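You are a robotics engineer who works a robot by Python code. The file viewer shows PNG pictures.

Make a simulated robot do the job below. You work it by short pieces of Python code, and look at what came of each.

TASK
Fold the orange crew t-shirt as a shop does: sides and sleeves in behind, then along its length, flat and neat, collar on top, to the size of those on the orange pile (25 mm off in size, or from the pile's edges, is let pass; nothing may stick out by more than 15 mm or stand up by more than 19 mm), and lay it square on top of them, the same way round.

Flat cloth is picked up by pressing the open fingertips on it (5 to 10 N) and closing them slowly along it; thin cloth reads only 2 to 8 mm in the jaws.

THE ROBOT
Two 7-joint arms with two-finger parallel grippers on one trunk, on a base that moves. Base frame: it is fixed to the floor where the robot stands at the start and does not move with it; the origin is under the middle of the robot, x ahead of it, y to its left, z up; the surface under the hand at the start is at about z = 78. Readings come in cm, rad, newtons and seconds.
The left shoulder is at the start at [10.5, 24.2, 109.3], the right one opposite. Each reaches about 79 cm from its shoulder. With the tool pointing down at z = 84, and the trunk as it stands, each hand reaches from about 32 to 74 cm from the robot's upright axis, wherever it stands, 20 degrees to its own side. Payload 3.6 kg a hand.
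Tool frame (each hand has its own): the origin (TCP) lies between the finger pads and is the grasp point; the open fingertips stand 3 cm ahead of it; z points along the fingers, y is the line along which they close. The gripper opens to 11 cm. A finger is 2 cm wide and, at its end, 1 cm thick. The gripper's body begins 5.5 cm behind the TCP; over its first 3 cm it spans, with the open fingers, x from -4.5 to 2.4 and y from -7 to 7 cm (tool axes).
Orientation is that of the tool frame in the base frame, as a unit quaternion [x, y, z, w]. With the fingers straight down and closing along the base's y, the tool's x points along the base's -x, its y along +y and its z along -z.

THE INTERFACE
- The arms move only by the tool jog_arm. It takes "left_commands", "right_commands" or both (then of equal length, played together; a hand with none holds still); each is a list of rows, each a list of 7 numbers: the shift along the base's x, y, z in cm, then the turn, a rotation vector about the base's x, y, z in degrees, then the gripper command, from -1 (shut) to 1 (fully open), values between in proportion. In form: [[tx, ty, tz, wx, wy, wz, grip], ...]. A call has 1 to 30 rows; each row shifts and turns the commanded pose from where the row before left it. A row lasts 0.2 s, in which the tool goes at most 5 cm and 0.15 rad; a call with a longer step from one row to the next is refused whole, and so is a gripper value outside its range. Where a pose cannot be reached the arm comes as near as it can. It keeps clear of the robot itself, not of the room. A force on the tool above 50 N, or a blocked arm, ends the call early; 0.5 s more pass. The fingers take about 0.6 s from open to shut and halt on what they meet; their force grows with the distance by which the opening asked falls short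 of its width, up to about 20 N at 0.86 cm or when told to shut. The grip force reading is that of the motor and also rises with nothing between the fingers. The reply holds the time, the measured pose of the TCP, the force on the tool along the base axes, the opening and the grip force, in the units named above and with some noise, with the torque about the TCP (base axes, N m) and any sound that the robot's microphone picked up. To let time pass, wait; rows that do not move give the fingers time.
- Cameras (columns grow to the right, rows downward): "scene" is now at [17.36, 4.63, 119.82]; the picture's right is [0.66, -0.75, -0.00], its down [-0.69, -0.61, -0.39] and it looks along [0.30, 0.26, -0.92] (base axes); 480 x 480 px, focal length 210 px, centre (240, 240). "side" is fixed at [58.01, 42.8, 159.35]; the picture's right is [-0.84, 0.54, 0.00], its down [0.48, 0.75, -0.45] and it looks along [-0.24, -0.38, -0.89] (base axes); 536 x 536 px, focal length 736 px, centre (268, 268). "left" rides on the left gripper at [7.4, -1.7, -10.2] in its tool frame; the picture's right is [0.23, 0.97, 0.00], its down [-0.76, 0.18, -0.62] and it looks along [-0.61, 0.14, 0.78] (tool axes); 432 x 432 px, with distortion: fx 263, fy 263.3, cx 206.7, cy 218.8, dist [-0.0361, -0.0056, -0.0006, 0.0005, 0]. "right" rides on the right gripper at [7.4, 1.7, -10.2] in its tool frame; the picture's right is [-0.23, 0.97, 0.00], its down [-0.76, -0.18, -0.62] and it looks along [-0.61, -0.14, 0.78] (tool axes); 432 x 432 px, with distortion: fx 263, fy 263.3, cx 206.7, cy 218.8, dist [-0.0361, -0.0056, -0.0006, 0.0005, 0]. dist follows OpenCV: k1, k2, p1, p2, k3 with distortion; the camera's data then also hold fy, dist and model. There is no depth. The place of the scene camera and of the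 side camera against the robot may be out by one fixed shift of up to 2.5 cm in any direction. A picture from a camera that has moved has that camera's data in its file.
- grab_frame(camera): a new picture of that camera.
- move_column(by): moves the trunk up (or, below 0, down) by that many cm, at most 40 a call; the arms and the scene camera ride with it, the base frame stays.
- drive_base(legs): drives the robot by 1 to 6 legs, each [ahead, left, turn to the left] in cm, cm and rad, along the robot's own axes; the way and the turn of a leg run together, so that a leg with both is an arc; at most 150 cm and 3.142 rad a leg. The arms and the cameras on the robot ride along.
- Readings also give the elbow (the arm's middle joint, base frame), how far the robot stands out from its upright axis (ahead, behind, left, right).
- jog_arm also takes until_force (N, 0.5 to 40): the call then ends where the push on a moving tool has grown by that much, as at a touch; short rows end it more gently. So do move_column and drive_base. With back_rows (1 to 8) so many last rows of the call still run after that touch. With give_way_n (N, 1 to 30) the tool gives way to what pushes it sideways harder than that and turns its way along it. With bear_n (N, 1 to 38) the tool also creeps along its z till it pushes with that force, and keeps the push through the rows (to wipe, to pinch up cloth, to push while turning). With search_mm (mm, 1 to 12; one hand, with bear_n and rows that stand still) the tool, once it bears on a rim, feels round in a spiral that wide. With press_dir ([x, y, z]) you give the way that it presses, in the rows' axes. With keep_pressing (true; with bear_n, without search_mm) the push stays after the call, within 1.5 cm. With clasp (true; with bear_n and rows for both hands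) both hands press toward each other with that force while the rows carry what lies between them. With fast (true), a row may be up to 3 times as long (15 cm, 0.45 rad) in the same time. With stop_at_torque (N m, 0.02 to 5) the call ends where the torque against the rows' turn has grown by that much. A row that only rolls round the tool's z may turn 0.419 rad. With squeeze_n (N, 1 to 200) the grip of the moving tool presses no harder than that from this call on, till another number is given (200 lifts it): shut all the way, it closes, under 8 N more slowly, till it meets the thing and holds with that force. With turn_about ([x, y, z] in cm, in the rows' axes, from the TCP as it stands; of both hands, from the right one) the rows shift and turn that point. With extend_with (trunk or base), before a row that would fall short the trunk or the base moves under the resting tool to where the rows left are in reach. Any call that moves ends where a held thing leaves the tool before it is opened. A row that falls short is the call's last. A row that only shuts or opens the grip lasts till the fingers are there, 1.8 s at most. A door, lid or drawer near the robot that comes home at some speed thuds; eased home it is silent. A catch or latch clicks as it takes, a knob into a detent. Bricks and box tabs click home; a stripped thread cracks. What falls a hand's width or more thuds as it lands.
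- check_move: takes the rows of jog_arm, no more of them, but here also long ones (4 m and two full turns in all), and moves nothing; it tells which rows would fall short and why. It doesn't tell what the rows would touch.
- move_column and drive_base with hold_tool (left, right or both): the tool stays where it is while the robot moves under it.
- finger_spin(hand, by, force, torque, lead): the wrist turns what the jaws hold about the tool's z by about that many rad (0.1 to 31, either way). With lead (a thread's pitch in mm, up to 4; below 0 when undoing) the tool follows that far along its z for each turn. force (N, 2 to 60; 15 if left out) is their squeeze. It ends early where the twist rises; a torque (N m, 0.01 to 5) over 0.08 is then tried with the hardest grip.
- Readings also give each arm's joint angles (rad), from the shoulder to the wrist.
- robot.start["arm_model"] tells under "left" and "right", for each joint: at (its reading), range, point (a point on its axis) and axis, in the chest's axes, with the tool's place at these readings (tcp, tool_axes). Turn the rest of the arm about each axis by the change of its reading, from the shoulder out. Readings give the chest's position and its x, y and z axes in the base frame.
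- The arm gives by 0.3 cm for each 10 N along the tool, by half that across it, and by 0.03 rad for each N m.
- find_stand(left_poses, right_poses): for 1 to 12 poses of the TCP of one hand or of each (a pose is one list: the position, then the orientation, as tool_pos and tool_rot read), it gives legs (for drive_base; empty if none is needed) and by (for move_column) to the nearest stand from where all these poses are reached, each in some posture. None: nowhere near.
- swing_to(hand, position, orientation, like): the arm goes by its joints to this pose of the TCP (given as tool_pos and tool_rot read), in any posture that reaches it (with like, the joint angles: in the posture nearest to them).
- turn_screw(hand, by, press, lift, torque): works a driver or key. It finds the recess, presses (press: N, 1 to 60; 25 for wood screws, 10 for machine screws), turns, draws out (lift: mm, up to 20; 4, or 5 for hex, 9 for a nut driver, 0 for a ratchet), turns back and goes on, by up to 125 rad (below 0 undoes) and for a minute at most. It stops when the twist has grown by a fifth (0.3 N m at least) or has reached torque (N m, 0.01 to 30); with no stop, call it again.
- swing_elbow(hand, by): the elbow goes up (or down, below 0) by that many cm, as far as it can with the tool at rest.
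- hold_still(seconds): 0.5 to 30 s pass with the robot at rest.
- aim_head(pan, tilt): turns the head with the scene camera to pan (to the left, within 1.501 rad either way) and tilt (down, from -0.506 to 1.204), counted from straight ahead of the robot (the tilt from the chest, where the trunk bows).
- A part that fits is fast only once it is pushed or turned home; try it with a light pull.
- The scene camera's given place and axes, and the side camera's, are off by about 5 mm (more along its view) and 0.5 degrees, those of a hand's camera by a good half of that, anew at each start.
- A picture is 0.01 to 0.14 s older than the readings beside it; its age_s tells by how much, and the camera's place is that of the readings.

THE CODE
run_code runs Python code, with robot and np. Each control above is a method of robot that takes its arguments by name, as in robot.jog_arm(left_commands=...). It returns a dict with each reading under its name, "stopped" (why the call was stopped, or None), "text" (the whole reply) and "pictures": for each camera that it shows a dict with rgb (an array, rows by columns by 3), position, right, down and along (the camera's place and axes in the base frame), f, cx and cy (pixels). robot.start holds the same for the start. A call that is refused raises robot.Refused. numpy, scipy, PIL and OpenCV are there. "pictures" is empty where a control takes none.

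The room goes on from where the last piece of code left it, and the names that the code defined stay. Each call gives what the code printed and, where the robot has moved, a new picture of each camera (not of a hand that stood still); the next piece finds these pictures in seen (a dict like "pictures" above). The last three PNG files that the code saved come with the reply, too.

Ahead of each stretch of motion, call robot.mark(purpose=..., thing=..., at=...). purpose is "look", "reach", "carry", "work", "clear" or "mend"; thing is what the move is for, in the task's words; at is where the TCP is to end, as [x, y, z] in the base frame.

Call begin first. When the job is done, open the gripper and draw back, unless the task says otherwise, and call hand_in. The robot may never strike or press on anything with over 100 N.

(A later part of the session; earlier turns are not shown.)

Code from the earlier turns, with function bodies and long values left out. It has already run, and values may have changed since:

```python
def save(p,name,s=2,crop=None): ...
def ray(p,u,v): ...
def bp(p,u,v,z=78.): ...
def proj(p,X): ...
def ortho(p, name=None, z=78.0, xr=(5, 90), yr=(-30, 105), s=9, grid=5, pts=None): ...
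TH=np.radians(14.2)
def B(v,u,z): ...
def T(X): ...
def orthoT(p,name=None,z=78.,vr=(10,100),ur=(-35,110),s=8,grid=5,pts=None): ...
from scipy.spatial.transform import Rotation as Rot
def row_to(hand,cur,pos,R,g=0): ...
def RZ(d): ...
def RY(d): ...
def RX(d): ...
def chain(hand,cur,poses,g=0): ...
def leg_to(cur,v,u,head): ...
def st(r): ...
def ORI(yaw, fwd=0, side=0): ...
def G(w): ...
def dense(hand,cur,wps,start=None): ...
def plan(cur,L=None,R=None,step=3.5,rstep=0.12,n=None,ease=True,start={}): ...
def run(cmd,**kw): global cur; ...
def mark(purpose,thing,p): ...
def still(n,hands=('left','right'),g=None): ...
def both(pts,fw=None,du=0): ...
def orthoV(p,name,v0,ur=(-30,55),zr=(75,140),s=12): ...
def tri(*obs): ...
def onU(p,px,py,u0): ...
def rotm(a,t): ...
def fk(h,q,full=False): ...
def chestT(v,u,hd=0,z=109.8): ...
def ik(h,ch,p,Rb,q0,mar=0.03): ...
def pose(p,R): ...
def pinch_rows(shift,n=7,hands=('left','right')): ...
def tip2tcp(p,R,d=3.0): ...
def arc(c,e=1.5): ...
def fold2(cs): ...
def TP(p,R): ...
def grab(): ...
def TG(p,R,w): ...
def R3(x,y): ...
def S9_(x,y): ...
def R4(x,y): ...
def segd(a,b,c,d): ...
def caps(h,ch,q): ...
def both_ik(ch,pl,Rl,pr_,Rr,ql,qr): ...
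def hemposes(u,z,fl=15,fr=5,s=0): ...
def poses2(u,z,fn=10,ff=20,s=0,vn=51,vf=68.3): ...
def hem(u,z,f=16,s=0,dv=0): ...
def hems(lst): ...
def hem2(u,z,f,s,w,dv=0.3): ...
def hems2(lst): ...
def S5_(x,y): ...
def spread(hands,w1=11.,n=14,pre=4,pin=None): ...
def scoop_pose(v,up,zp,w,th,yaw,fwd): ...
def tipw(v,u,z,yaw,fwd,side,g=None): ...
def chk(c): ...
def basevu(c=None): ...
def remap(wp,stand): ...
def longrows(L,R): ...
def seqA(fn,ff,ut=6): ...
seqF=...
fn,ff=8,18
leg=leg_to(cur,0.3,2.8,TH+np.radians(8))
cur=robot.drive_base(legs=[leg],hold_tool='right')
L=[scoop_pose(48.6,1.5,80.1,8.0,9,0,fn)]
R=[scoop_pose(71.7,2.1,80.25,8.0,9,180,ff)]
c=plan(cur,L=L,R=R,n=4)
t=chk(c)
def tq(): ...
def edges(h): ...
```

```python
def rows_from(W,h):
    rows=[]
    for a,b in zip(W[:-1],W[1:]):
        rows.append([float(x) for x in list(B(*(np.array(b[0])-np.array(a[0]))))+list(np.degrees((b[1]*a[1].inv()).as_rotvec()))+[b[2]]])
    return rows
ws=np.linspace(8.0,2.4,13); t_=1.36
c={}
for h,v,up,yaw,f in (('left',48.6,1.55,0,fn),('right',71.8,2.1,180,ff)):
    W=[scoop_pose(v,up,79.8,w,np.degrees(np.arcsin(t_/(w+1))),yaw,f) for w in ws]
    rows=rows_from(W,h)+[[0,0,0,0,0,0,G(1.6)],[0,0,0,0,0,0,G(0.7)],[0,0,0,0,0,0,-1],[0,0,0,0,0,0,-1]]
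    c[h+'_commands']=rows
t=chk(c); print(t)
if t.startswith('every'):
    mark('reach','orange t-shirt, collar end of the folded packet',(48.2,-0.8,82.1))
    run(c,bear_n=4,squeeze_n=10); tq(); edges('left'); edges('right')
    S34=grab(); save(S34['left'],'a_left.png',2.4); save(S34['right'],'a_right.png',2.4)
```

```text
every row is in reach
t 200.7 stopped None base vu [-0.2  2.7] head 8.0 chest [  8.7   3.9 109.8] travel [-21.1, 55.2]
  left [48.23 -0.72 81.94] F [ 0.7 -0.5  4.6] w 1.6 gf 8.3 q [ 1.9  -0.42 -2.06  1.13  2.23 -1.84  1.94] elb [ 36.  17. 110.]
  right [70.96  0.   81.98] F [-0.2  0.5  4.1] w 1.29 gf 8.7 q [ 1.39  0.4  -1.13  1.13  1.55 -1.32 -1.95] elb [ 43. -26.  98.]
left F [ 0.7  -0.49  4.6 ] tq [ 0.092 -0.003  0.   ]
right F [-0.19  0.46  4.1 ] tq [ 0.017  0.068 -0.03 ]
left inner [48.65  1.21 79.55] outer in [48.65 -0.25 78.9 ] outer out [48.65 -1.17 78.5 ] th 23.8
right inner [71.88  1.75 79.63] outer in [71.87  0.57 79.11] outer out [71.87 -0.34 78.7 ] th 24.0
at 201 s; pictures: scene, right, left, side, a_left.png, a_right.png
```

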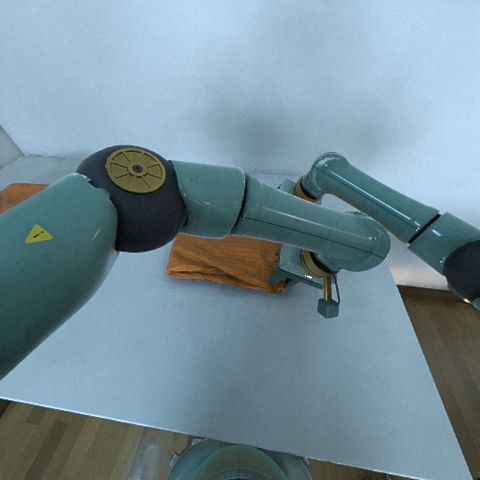

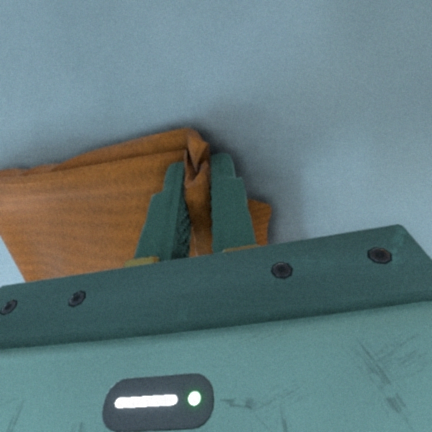

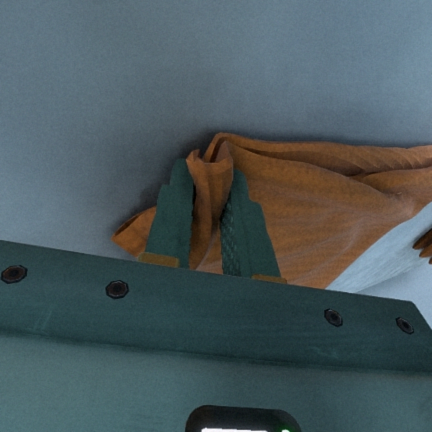

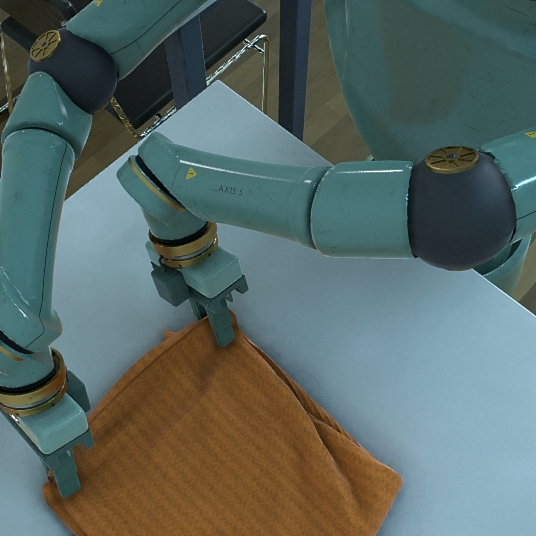

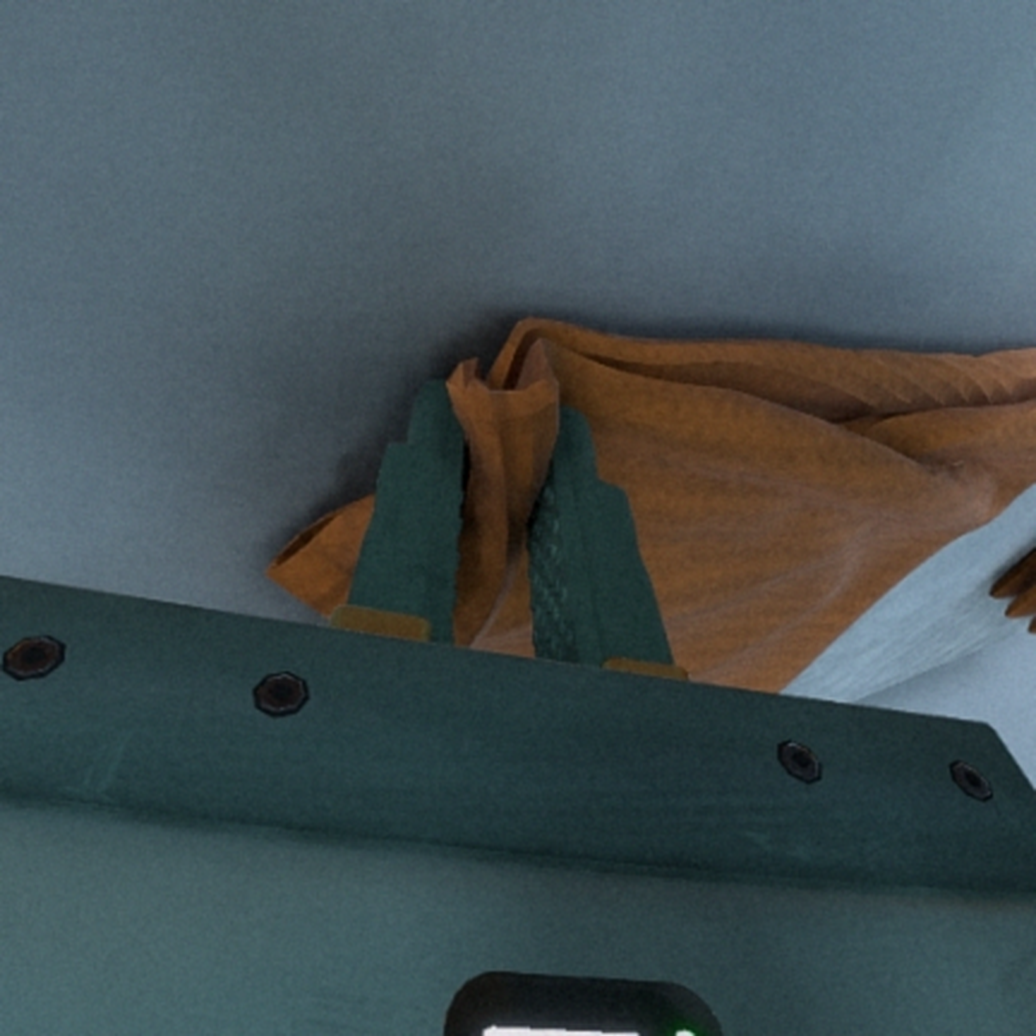

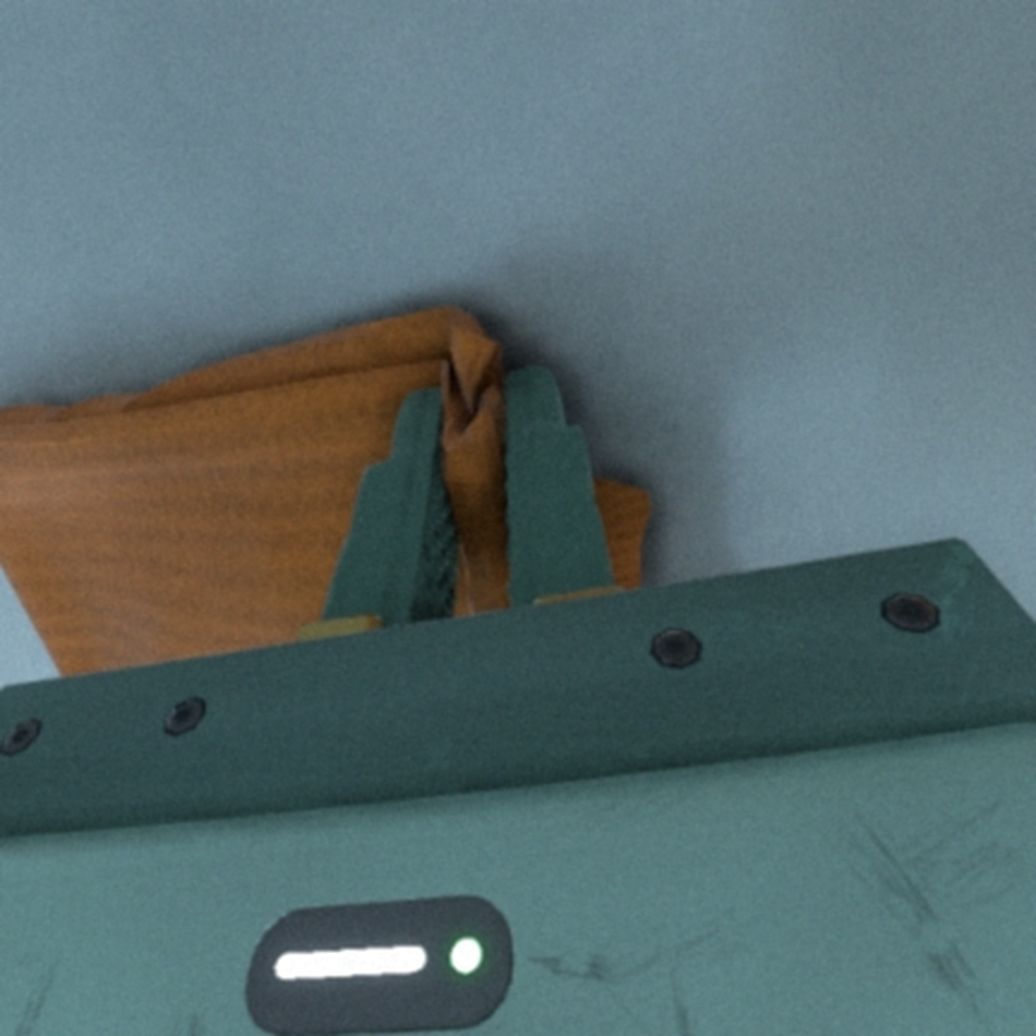

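```python
def tipc(h):
    R=Rot.from_quat(cur[h+'_tool_rot']); return T(np.array(cur[h+'_tool_pos']))+3*T(R.apply([0,0,1]))
print(tipc('left').round(2),tipc('right').round(2))
DV,DU=23.25,0.68
def pair(v,u,z,side,dv=None,du=None,f=None):
    dv=DV if dv is None else dv; du=DU if du is None else du; f=f or (fn,ff)
    return tipw(v,u,z,0,f[0],side),tipw(v+dv,u+du,z+0.1,180,f[1],side)
def pairs(lst):
    X=[pair(*a) for a in lst]; return dict(L=[x[0] for x in X],R=[x[1] for x in X])
c=plan(cur,**pairs([(48.3,0.6,88,20)]),step=2.0); t=chk(c); print(t)
if t.startswith('every'):
    mark('carry','orange t-shirt, folded packet: turn it collar up',(47.9,-0.4,90.8))
    run(c); tq()
    S35=grab(); save(S35['left'],'a_left.png',2.4); save(S35['right'],'a_right.png',2.4); save(S35['scene'],'a_scene.png',5,crop=(150,180,350,330))
```

```text
[48.65  0.48 79.22] [71.87  1.16 79.37]
every row is in reach
t 202.5 stopped None base vu [-0.2  2.7] head 8.0 chest [  8.7   3.9 109.7] travel [-21.1, 55.2]
  left [47.88 -0.43 90.61] F [ 0.3 -0.1 -0.3] w 1.29 gf 9.2 q [ 2.04 -0.31 -1.85  1.28  2.34 -2.    2.03] elb [ 37.  20. 115.]
  right [70.62  0.34 90.54] F [-0.4  0.5 -0.6] w 1.06 gf 8.2 q [ 1.55  0.4  -1.14  1.21  1.66 -1.57 -1.76] elb [ 44. -25. 103.]
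left F [ 0.29 -0.07 -0.3 ] tq [ 0.014 -0.024 -0.01 ]
right F [-0.39  0.51 -0.6 ] tq [-0.034  0.029 -0.04 ]
at 203 s; pictures: scene, right, left, side, a_left.png, a_right.png, a_scene.png
```

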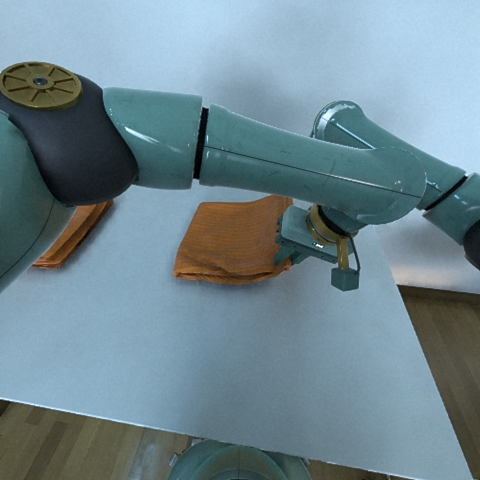

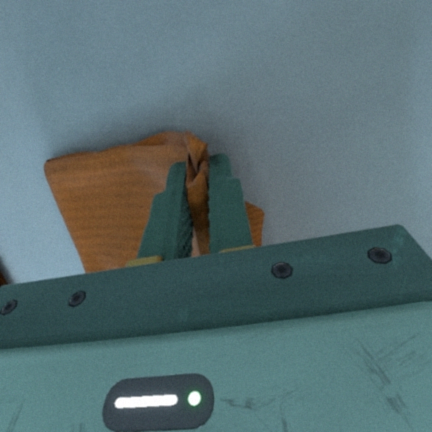

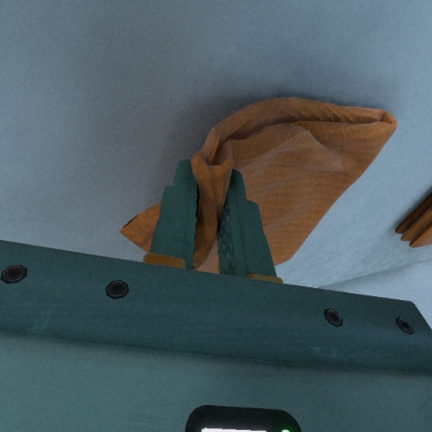

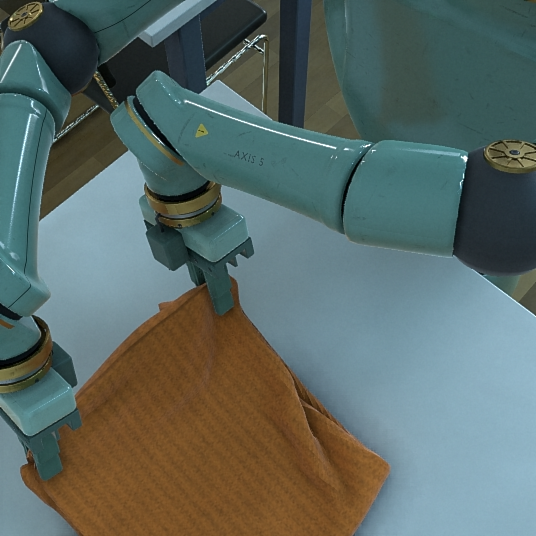

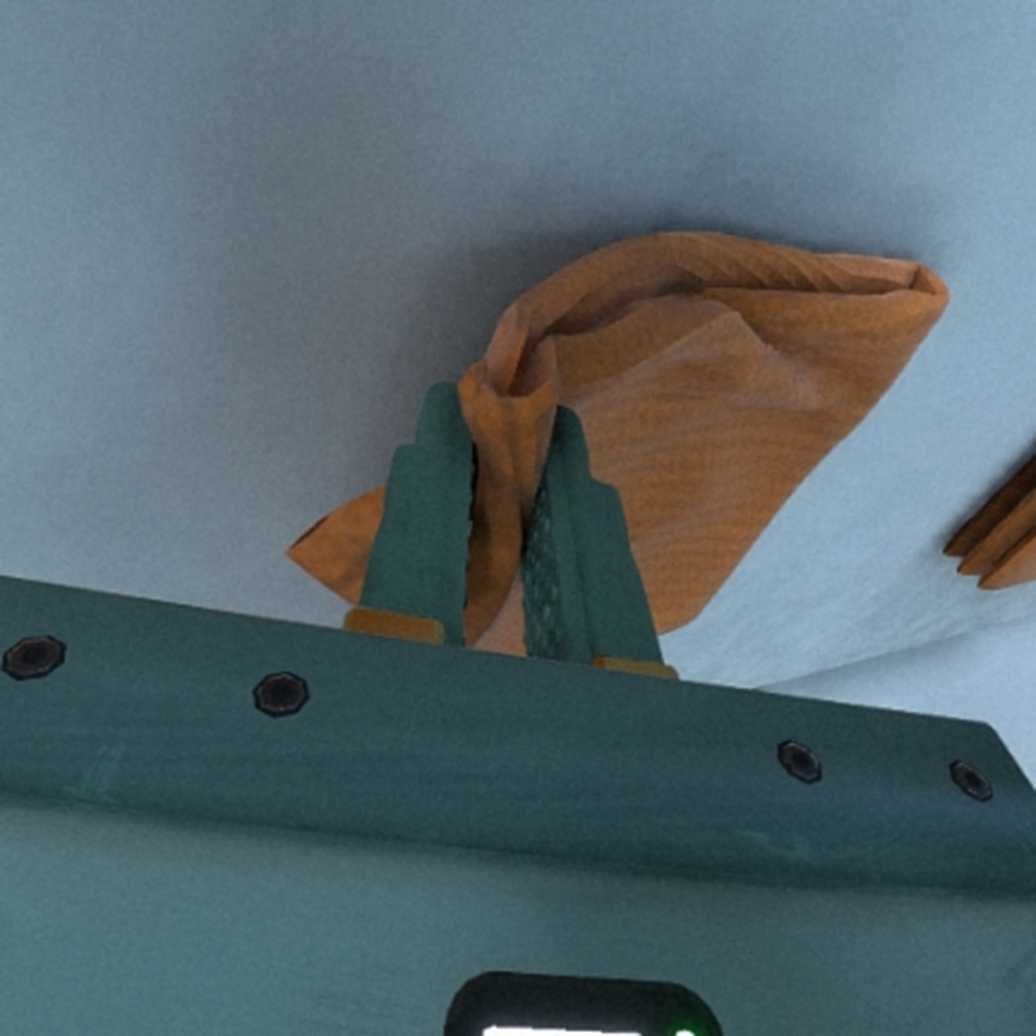

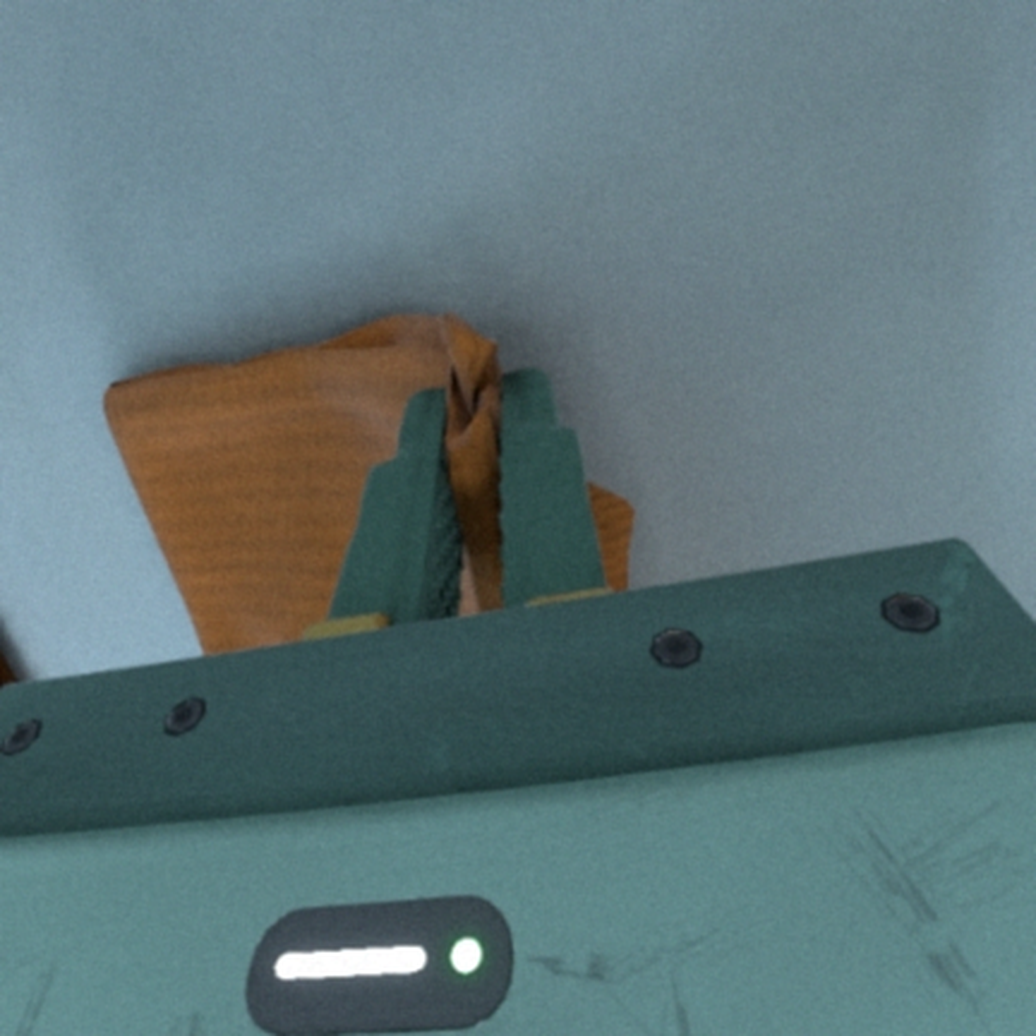

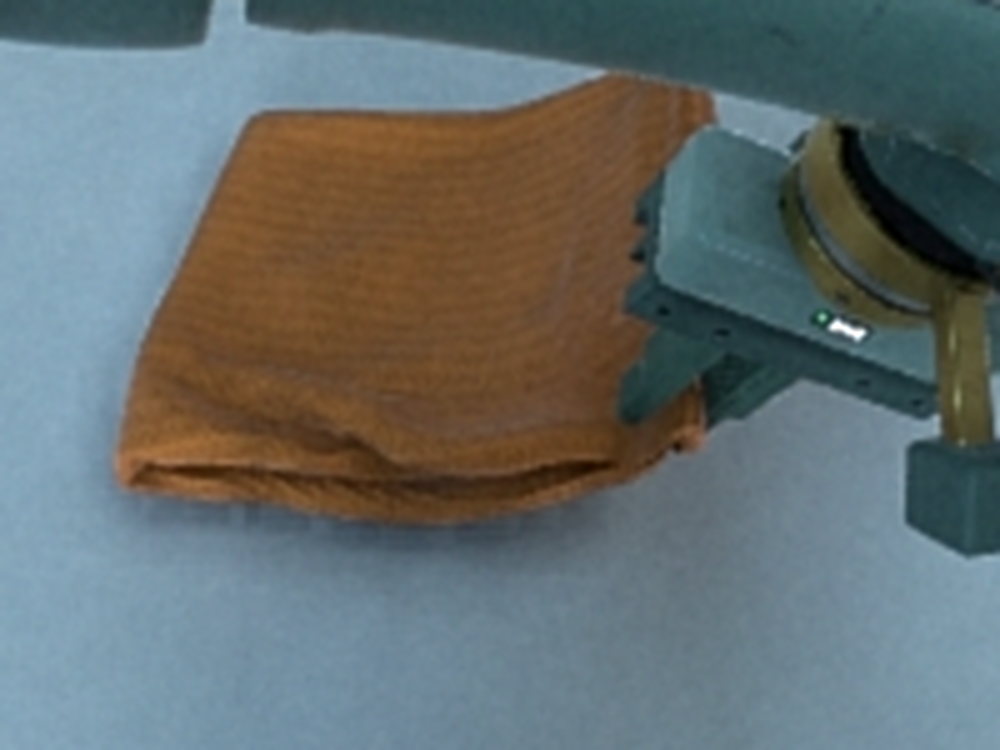

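```python
c=plan(cur,**pairs([(47.6,0.0,97,12),(46.8,-0.5,106.3,3)]),step=2.0); t=chk(c); print(t)
if t.startswith('every'):
    mark('carry','orange t-shirt, folded packet: turn it collar up',(46.4,-0.7,109.3))
    run(c); tq()
    S36=grab(); save(S36['left'],'a_left.png',2.4); save(S36['right'],'a_right.png',2.4); save(S36['scene'],'a_scene.png',4,crop=(150,100,400,330))
```

```text
every row is in reach
t 205.7 stopped None base vu [-0.2  2.7] head 8.0 chest [  8.7   3.9 109.6] travel [-21.1, 55.2]
  left [ 46.44  -0.6  109.3 ] F [ 0.3 -0.1 -0.5] w 1.25 gf 8.6 q [ 2.33 -0.1  -1.55  1.35  2.62 -2.04  2.  ] elb [ 34.  26. 124.]
  right [6.9180e+01 4.0000e-02 1.0925e+02] F [-0.3  0.3 -0.9] w 1.03 gf 8.8 q [ 2.    0.22 -1.22  0.97  2.04 -2.17 -1.54] elb [ 45. -20. 116.]
left F [ 0.29 -0.07 -0.5 ] tq [ 0.014 -0.024  0.   ]
right F [-0.34  0.29 -0.9 ] tq [-0.022  0.036 -0.03 ]
at 206 s; pictures: scene, right, left, side, a_left.png, a_right.png, a_scene.png
```

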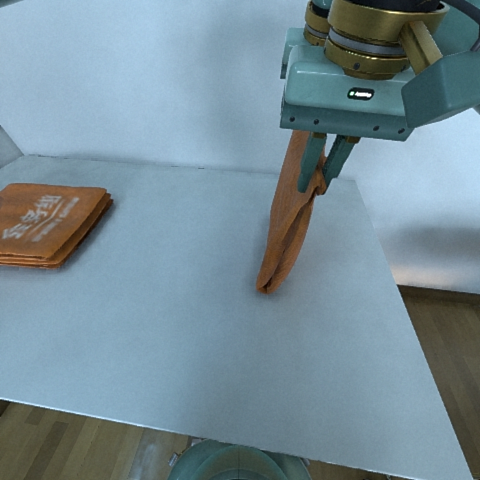

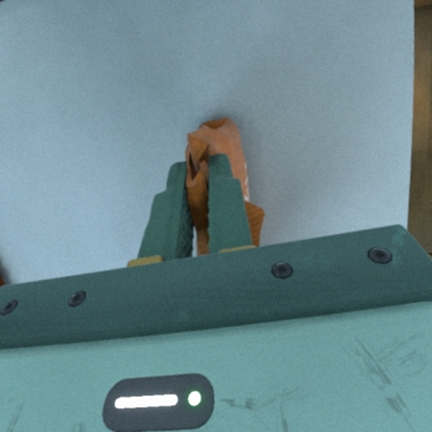

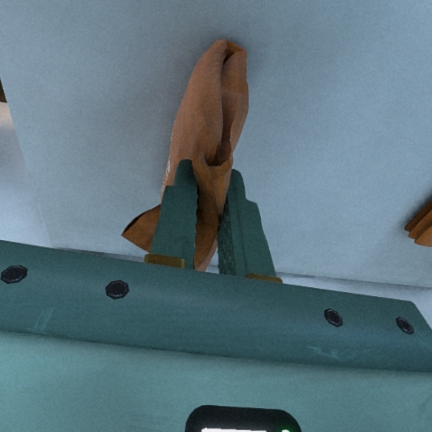

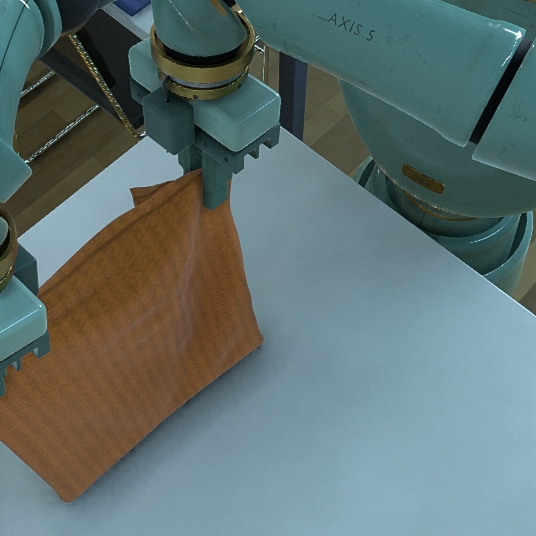

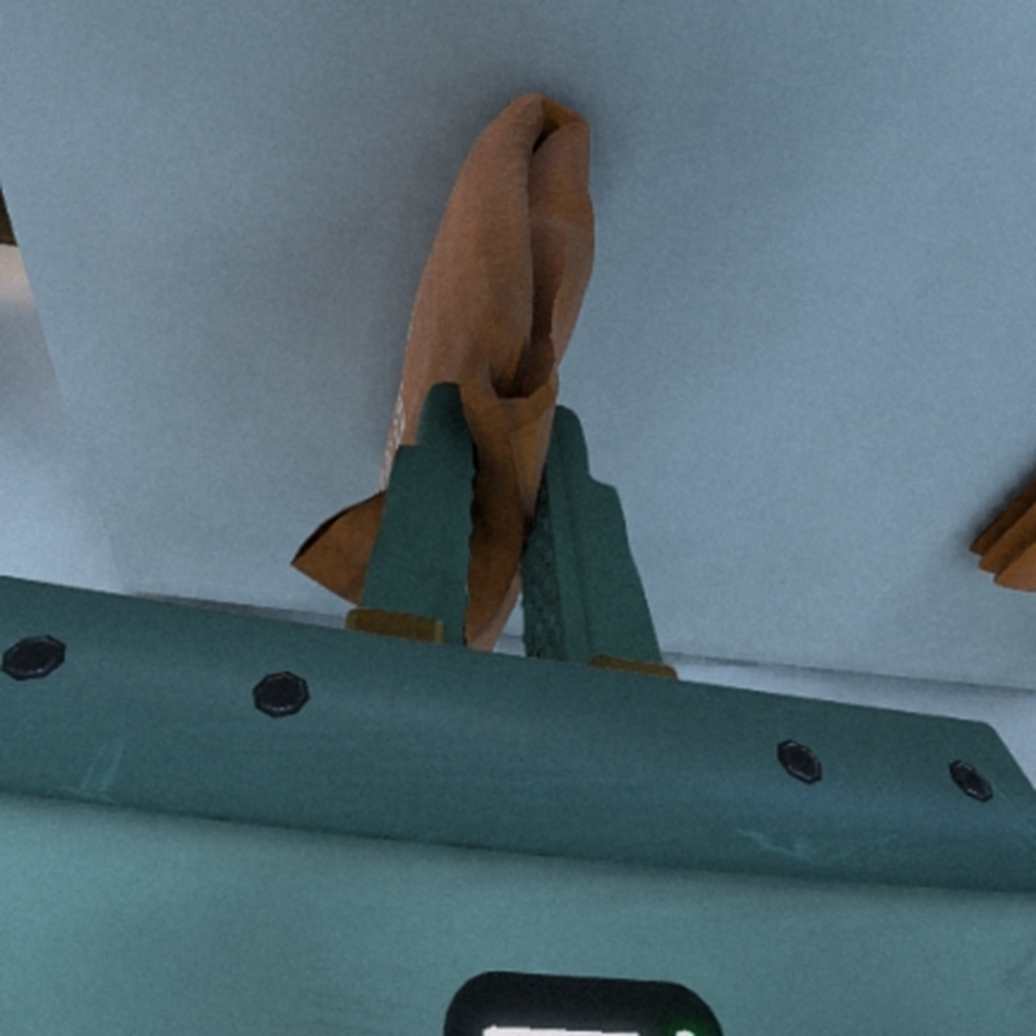

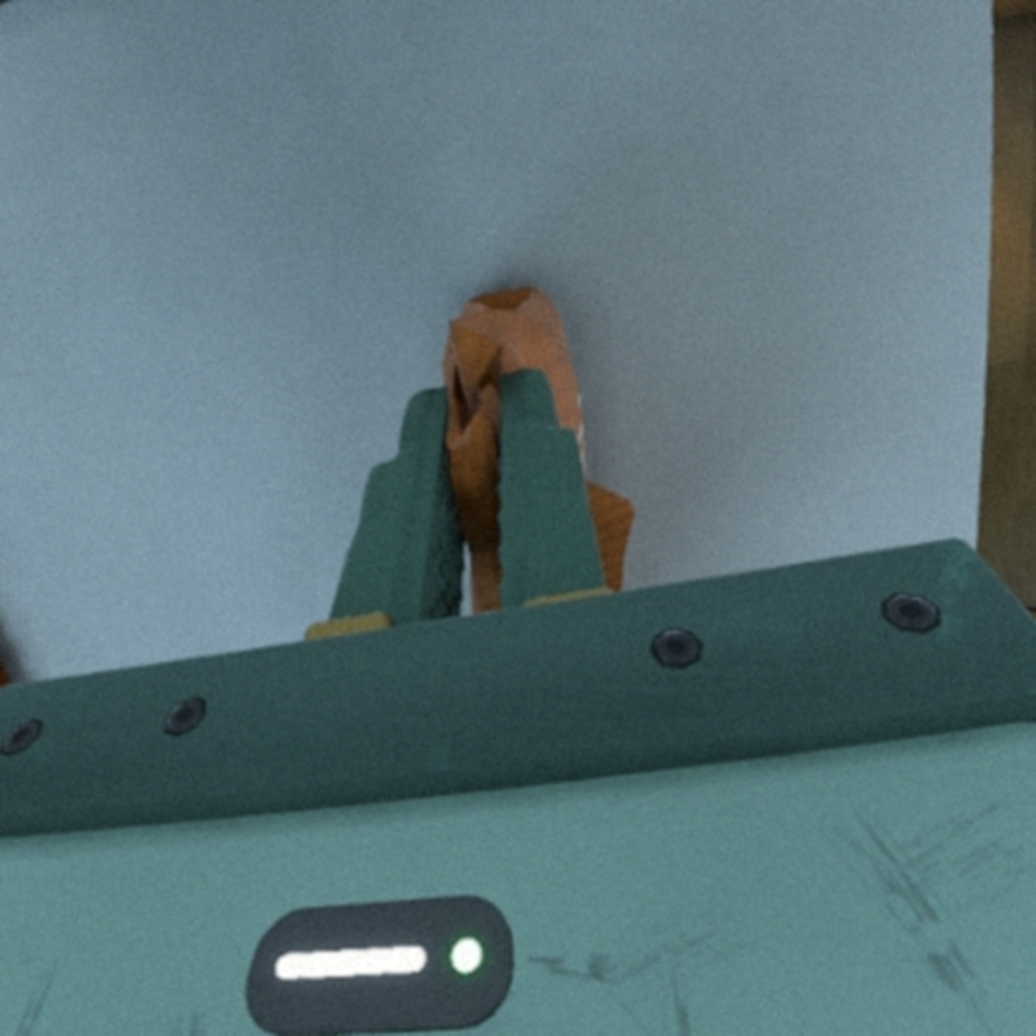

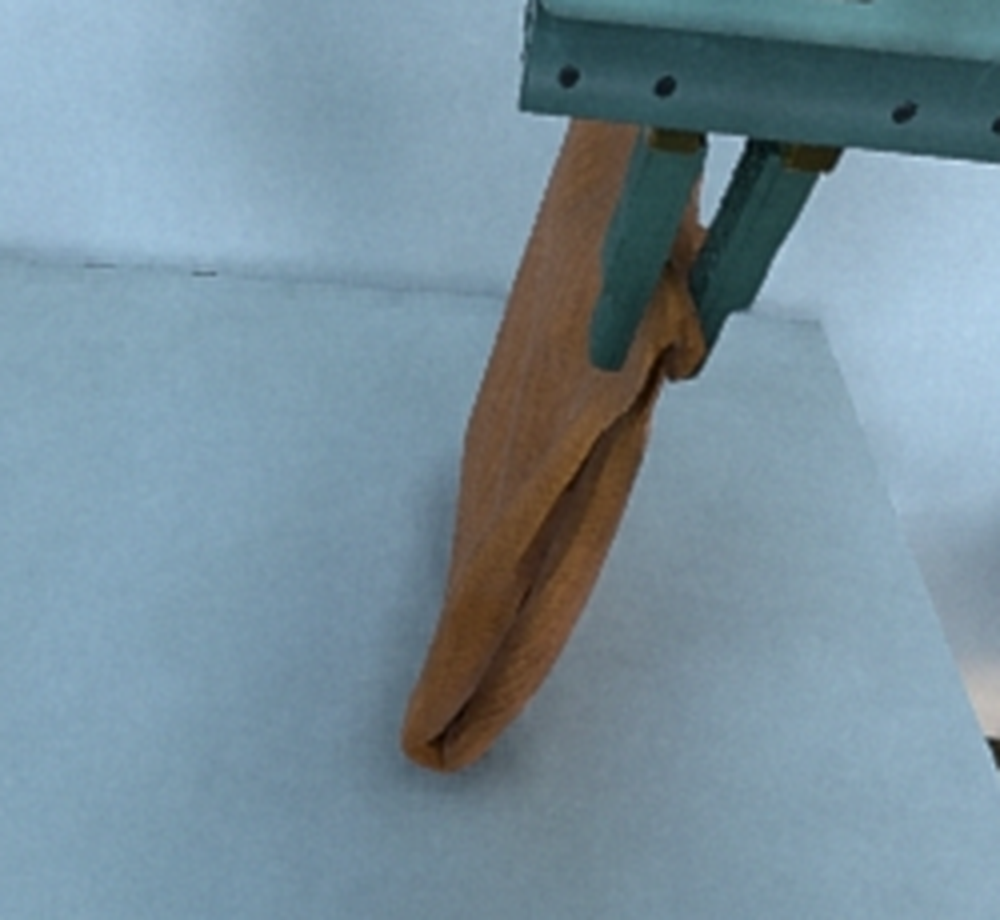

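```python
print('near bottom',tri((S36['scene'],263,292),(S36['side'],262,342)), tri((S36['left'],226,41),(S36['scene'],263,292)))
print('far bottom',tri((S36['right'],214,120),(S36['side'],67,502)))
for z in (111,112.5):
    for f in ((8,18),(10,21)):
        p=pair(46.8,0.5,z,0,None,None,f); print(z,f,chk(longrows([p[0]],[p[1]])))
orthoT(S36['scene'],'a_ortho.png',82.8,(35,85),(45,100),16)
save(S36['side'],'a_side.png',2)
```

```text
near bottom (array([44.59,  4.44, 78.71]), array([0.88, 0.88])) (array([46.71,  3.02, 74.8 ]), array([0.46, 0.46]))
far bottom (array([72.59,  2.02, 76.2 ]), array([0.8, 0.8]))
111 (8, 18) every row is in reach
111 (10, 21) every row is in reach
112.5 (8, 18) every row is in reach
112.5 (10, 21) every row is in reach
at 207 s; pictures: scene, side, a_ortho.png, a_side.png
```

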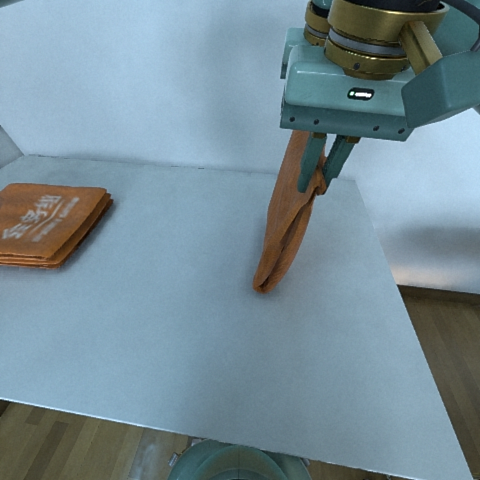

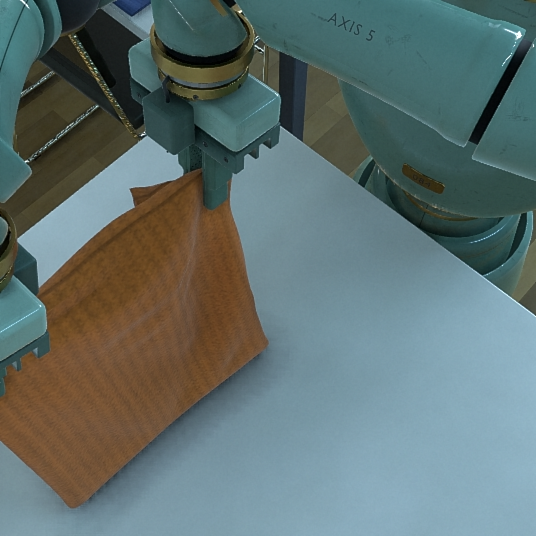

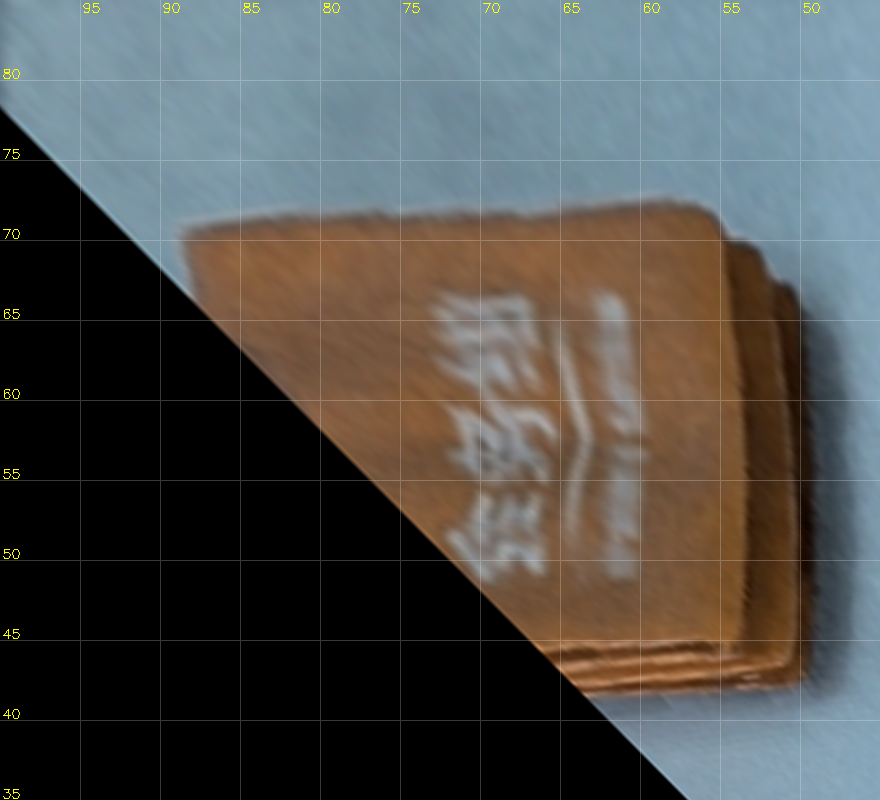

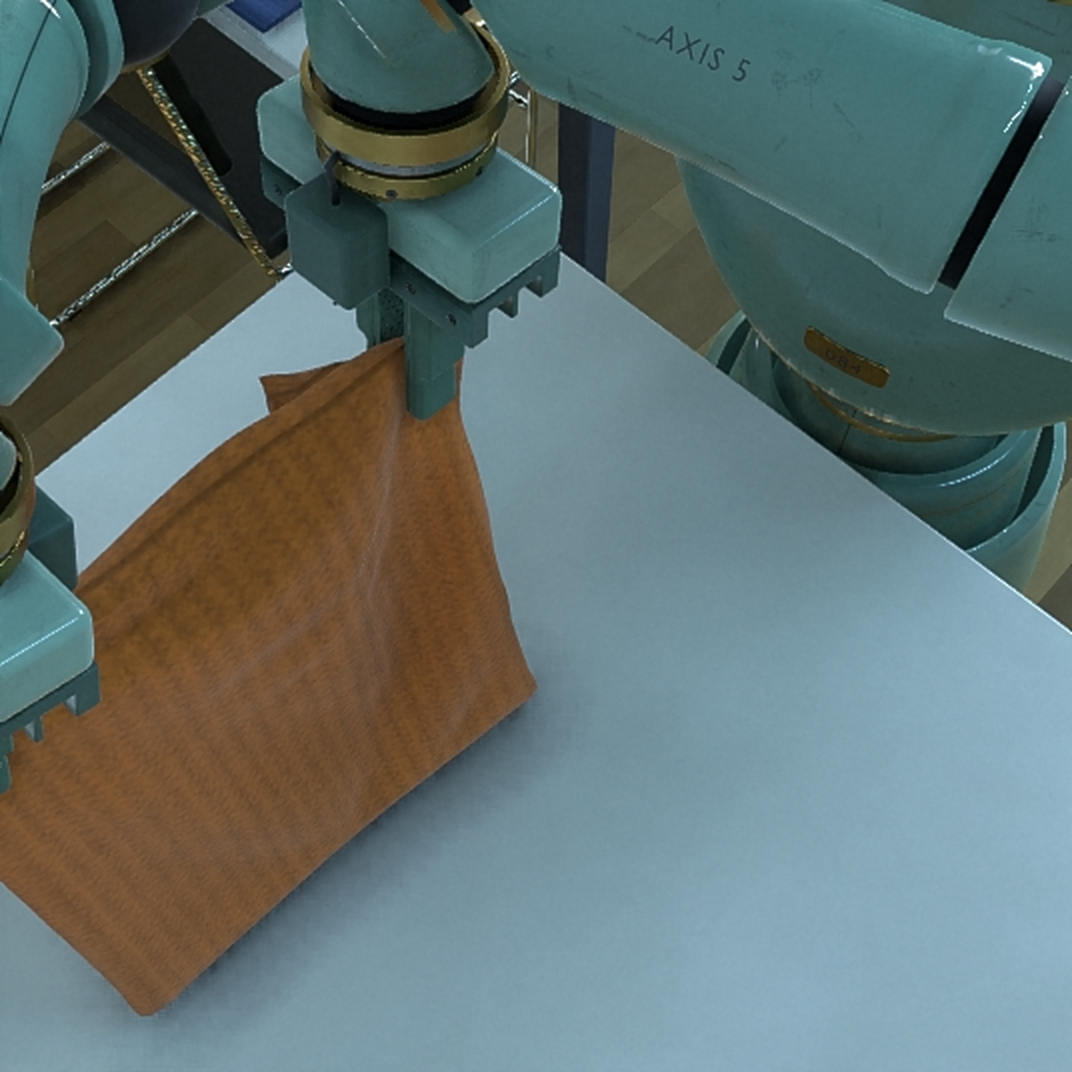

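```python
mark('carry','orange t-shirt, folded packet: to the orange pile',(46.3,56.5,109.3))
leg=leg_to(cur,-0.3,57.8,TH+np.radians(10.5)); print(leg)
cur=robot.drive_base(legs=[leg]); st(cur); print(cur['text'][:300])
S37=grab(); save(S37['left'],'a_left.png',2.4); save(S37['right'],'a_right.png',2.4); save(S37['scene'],'a_scene.png',2)
print(tipc('left').round(2),tipc('right').round(2))
```

```text
[8.73325027062545, 54.44990960052738, 0.043096325242599376]
t 210.6 stopped None base vu [-0.1 58.4] head 10.4 chest [  8.3  60.2 109.7] travel [-21.0, 55.3]
  left [ 46.2   57.48 109.27] F [ 0.5 -0.1 -0.4] w 1.25 gf 8.9 q [ 2.33 -0.1  -1.55  1.35  2.62 -2.04  2.  ] elb [ 33.  83. 125.]
  right [ 68.9   59.2  109.21] F [-0.2  0.7 -1. ] w 1.03 gf 9.8 q [ 2.    0.22 -1.22  0.98  2.04 -2.17 -1.54] elb [ 45.  38. 116.]
time: 210.6
left_tool_pos: [30.69, 67.06, 109.27]
left_tool_rot: [-0.145, 0.987, 0.033, 0.066]
left_wrist_force: [0.5, 0.0, -0.4]
left_ft_torque: [-0.01, 0.0, -0.01]
left_grip_width: 1.25
left_finger_force: 8.9
left_joint angles: [2.332, -0.103, -1.553, 1.346, 2.616, -2.037, 2.0]
left_elbow: [11.61,
[ 46.62  57.64 106.3 ] [ 69.83  59.39 106.36]
at 211 s; pictures: scene, right, left, side, a_left.png, a_right.png, a_scene.png
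```

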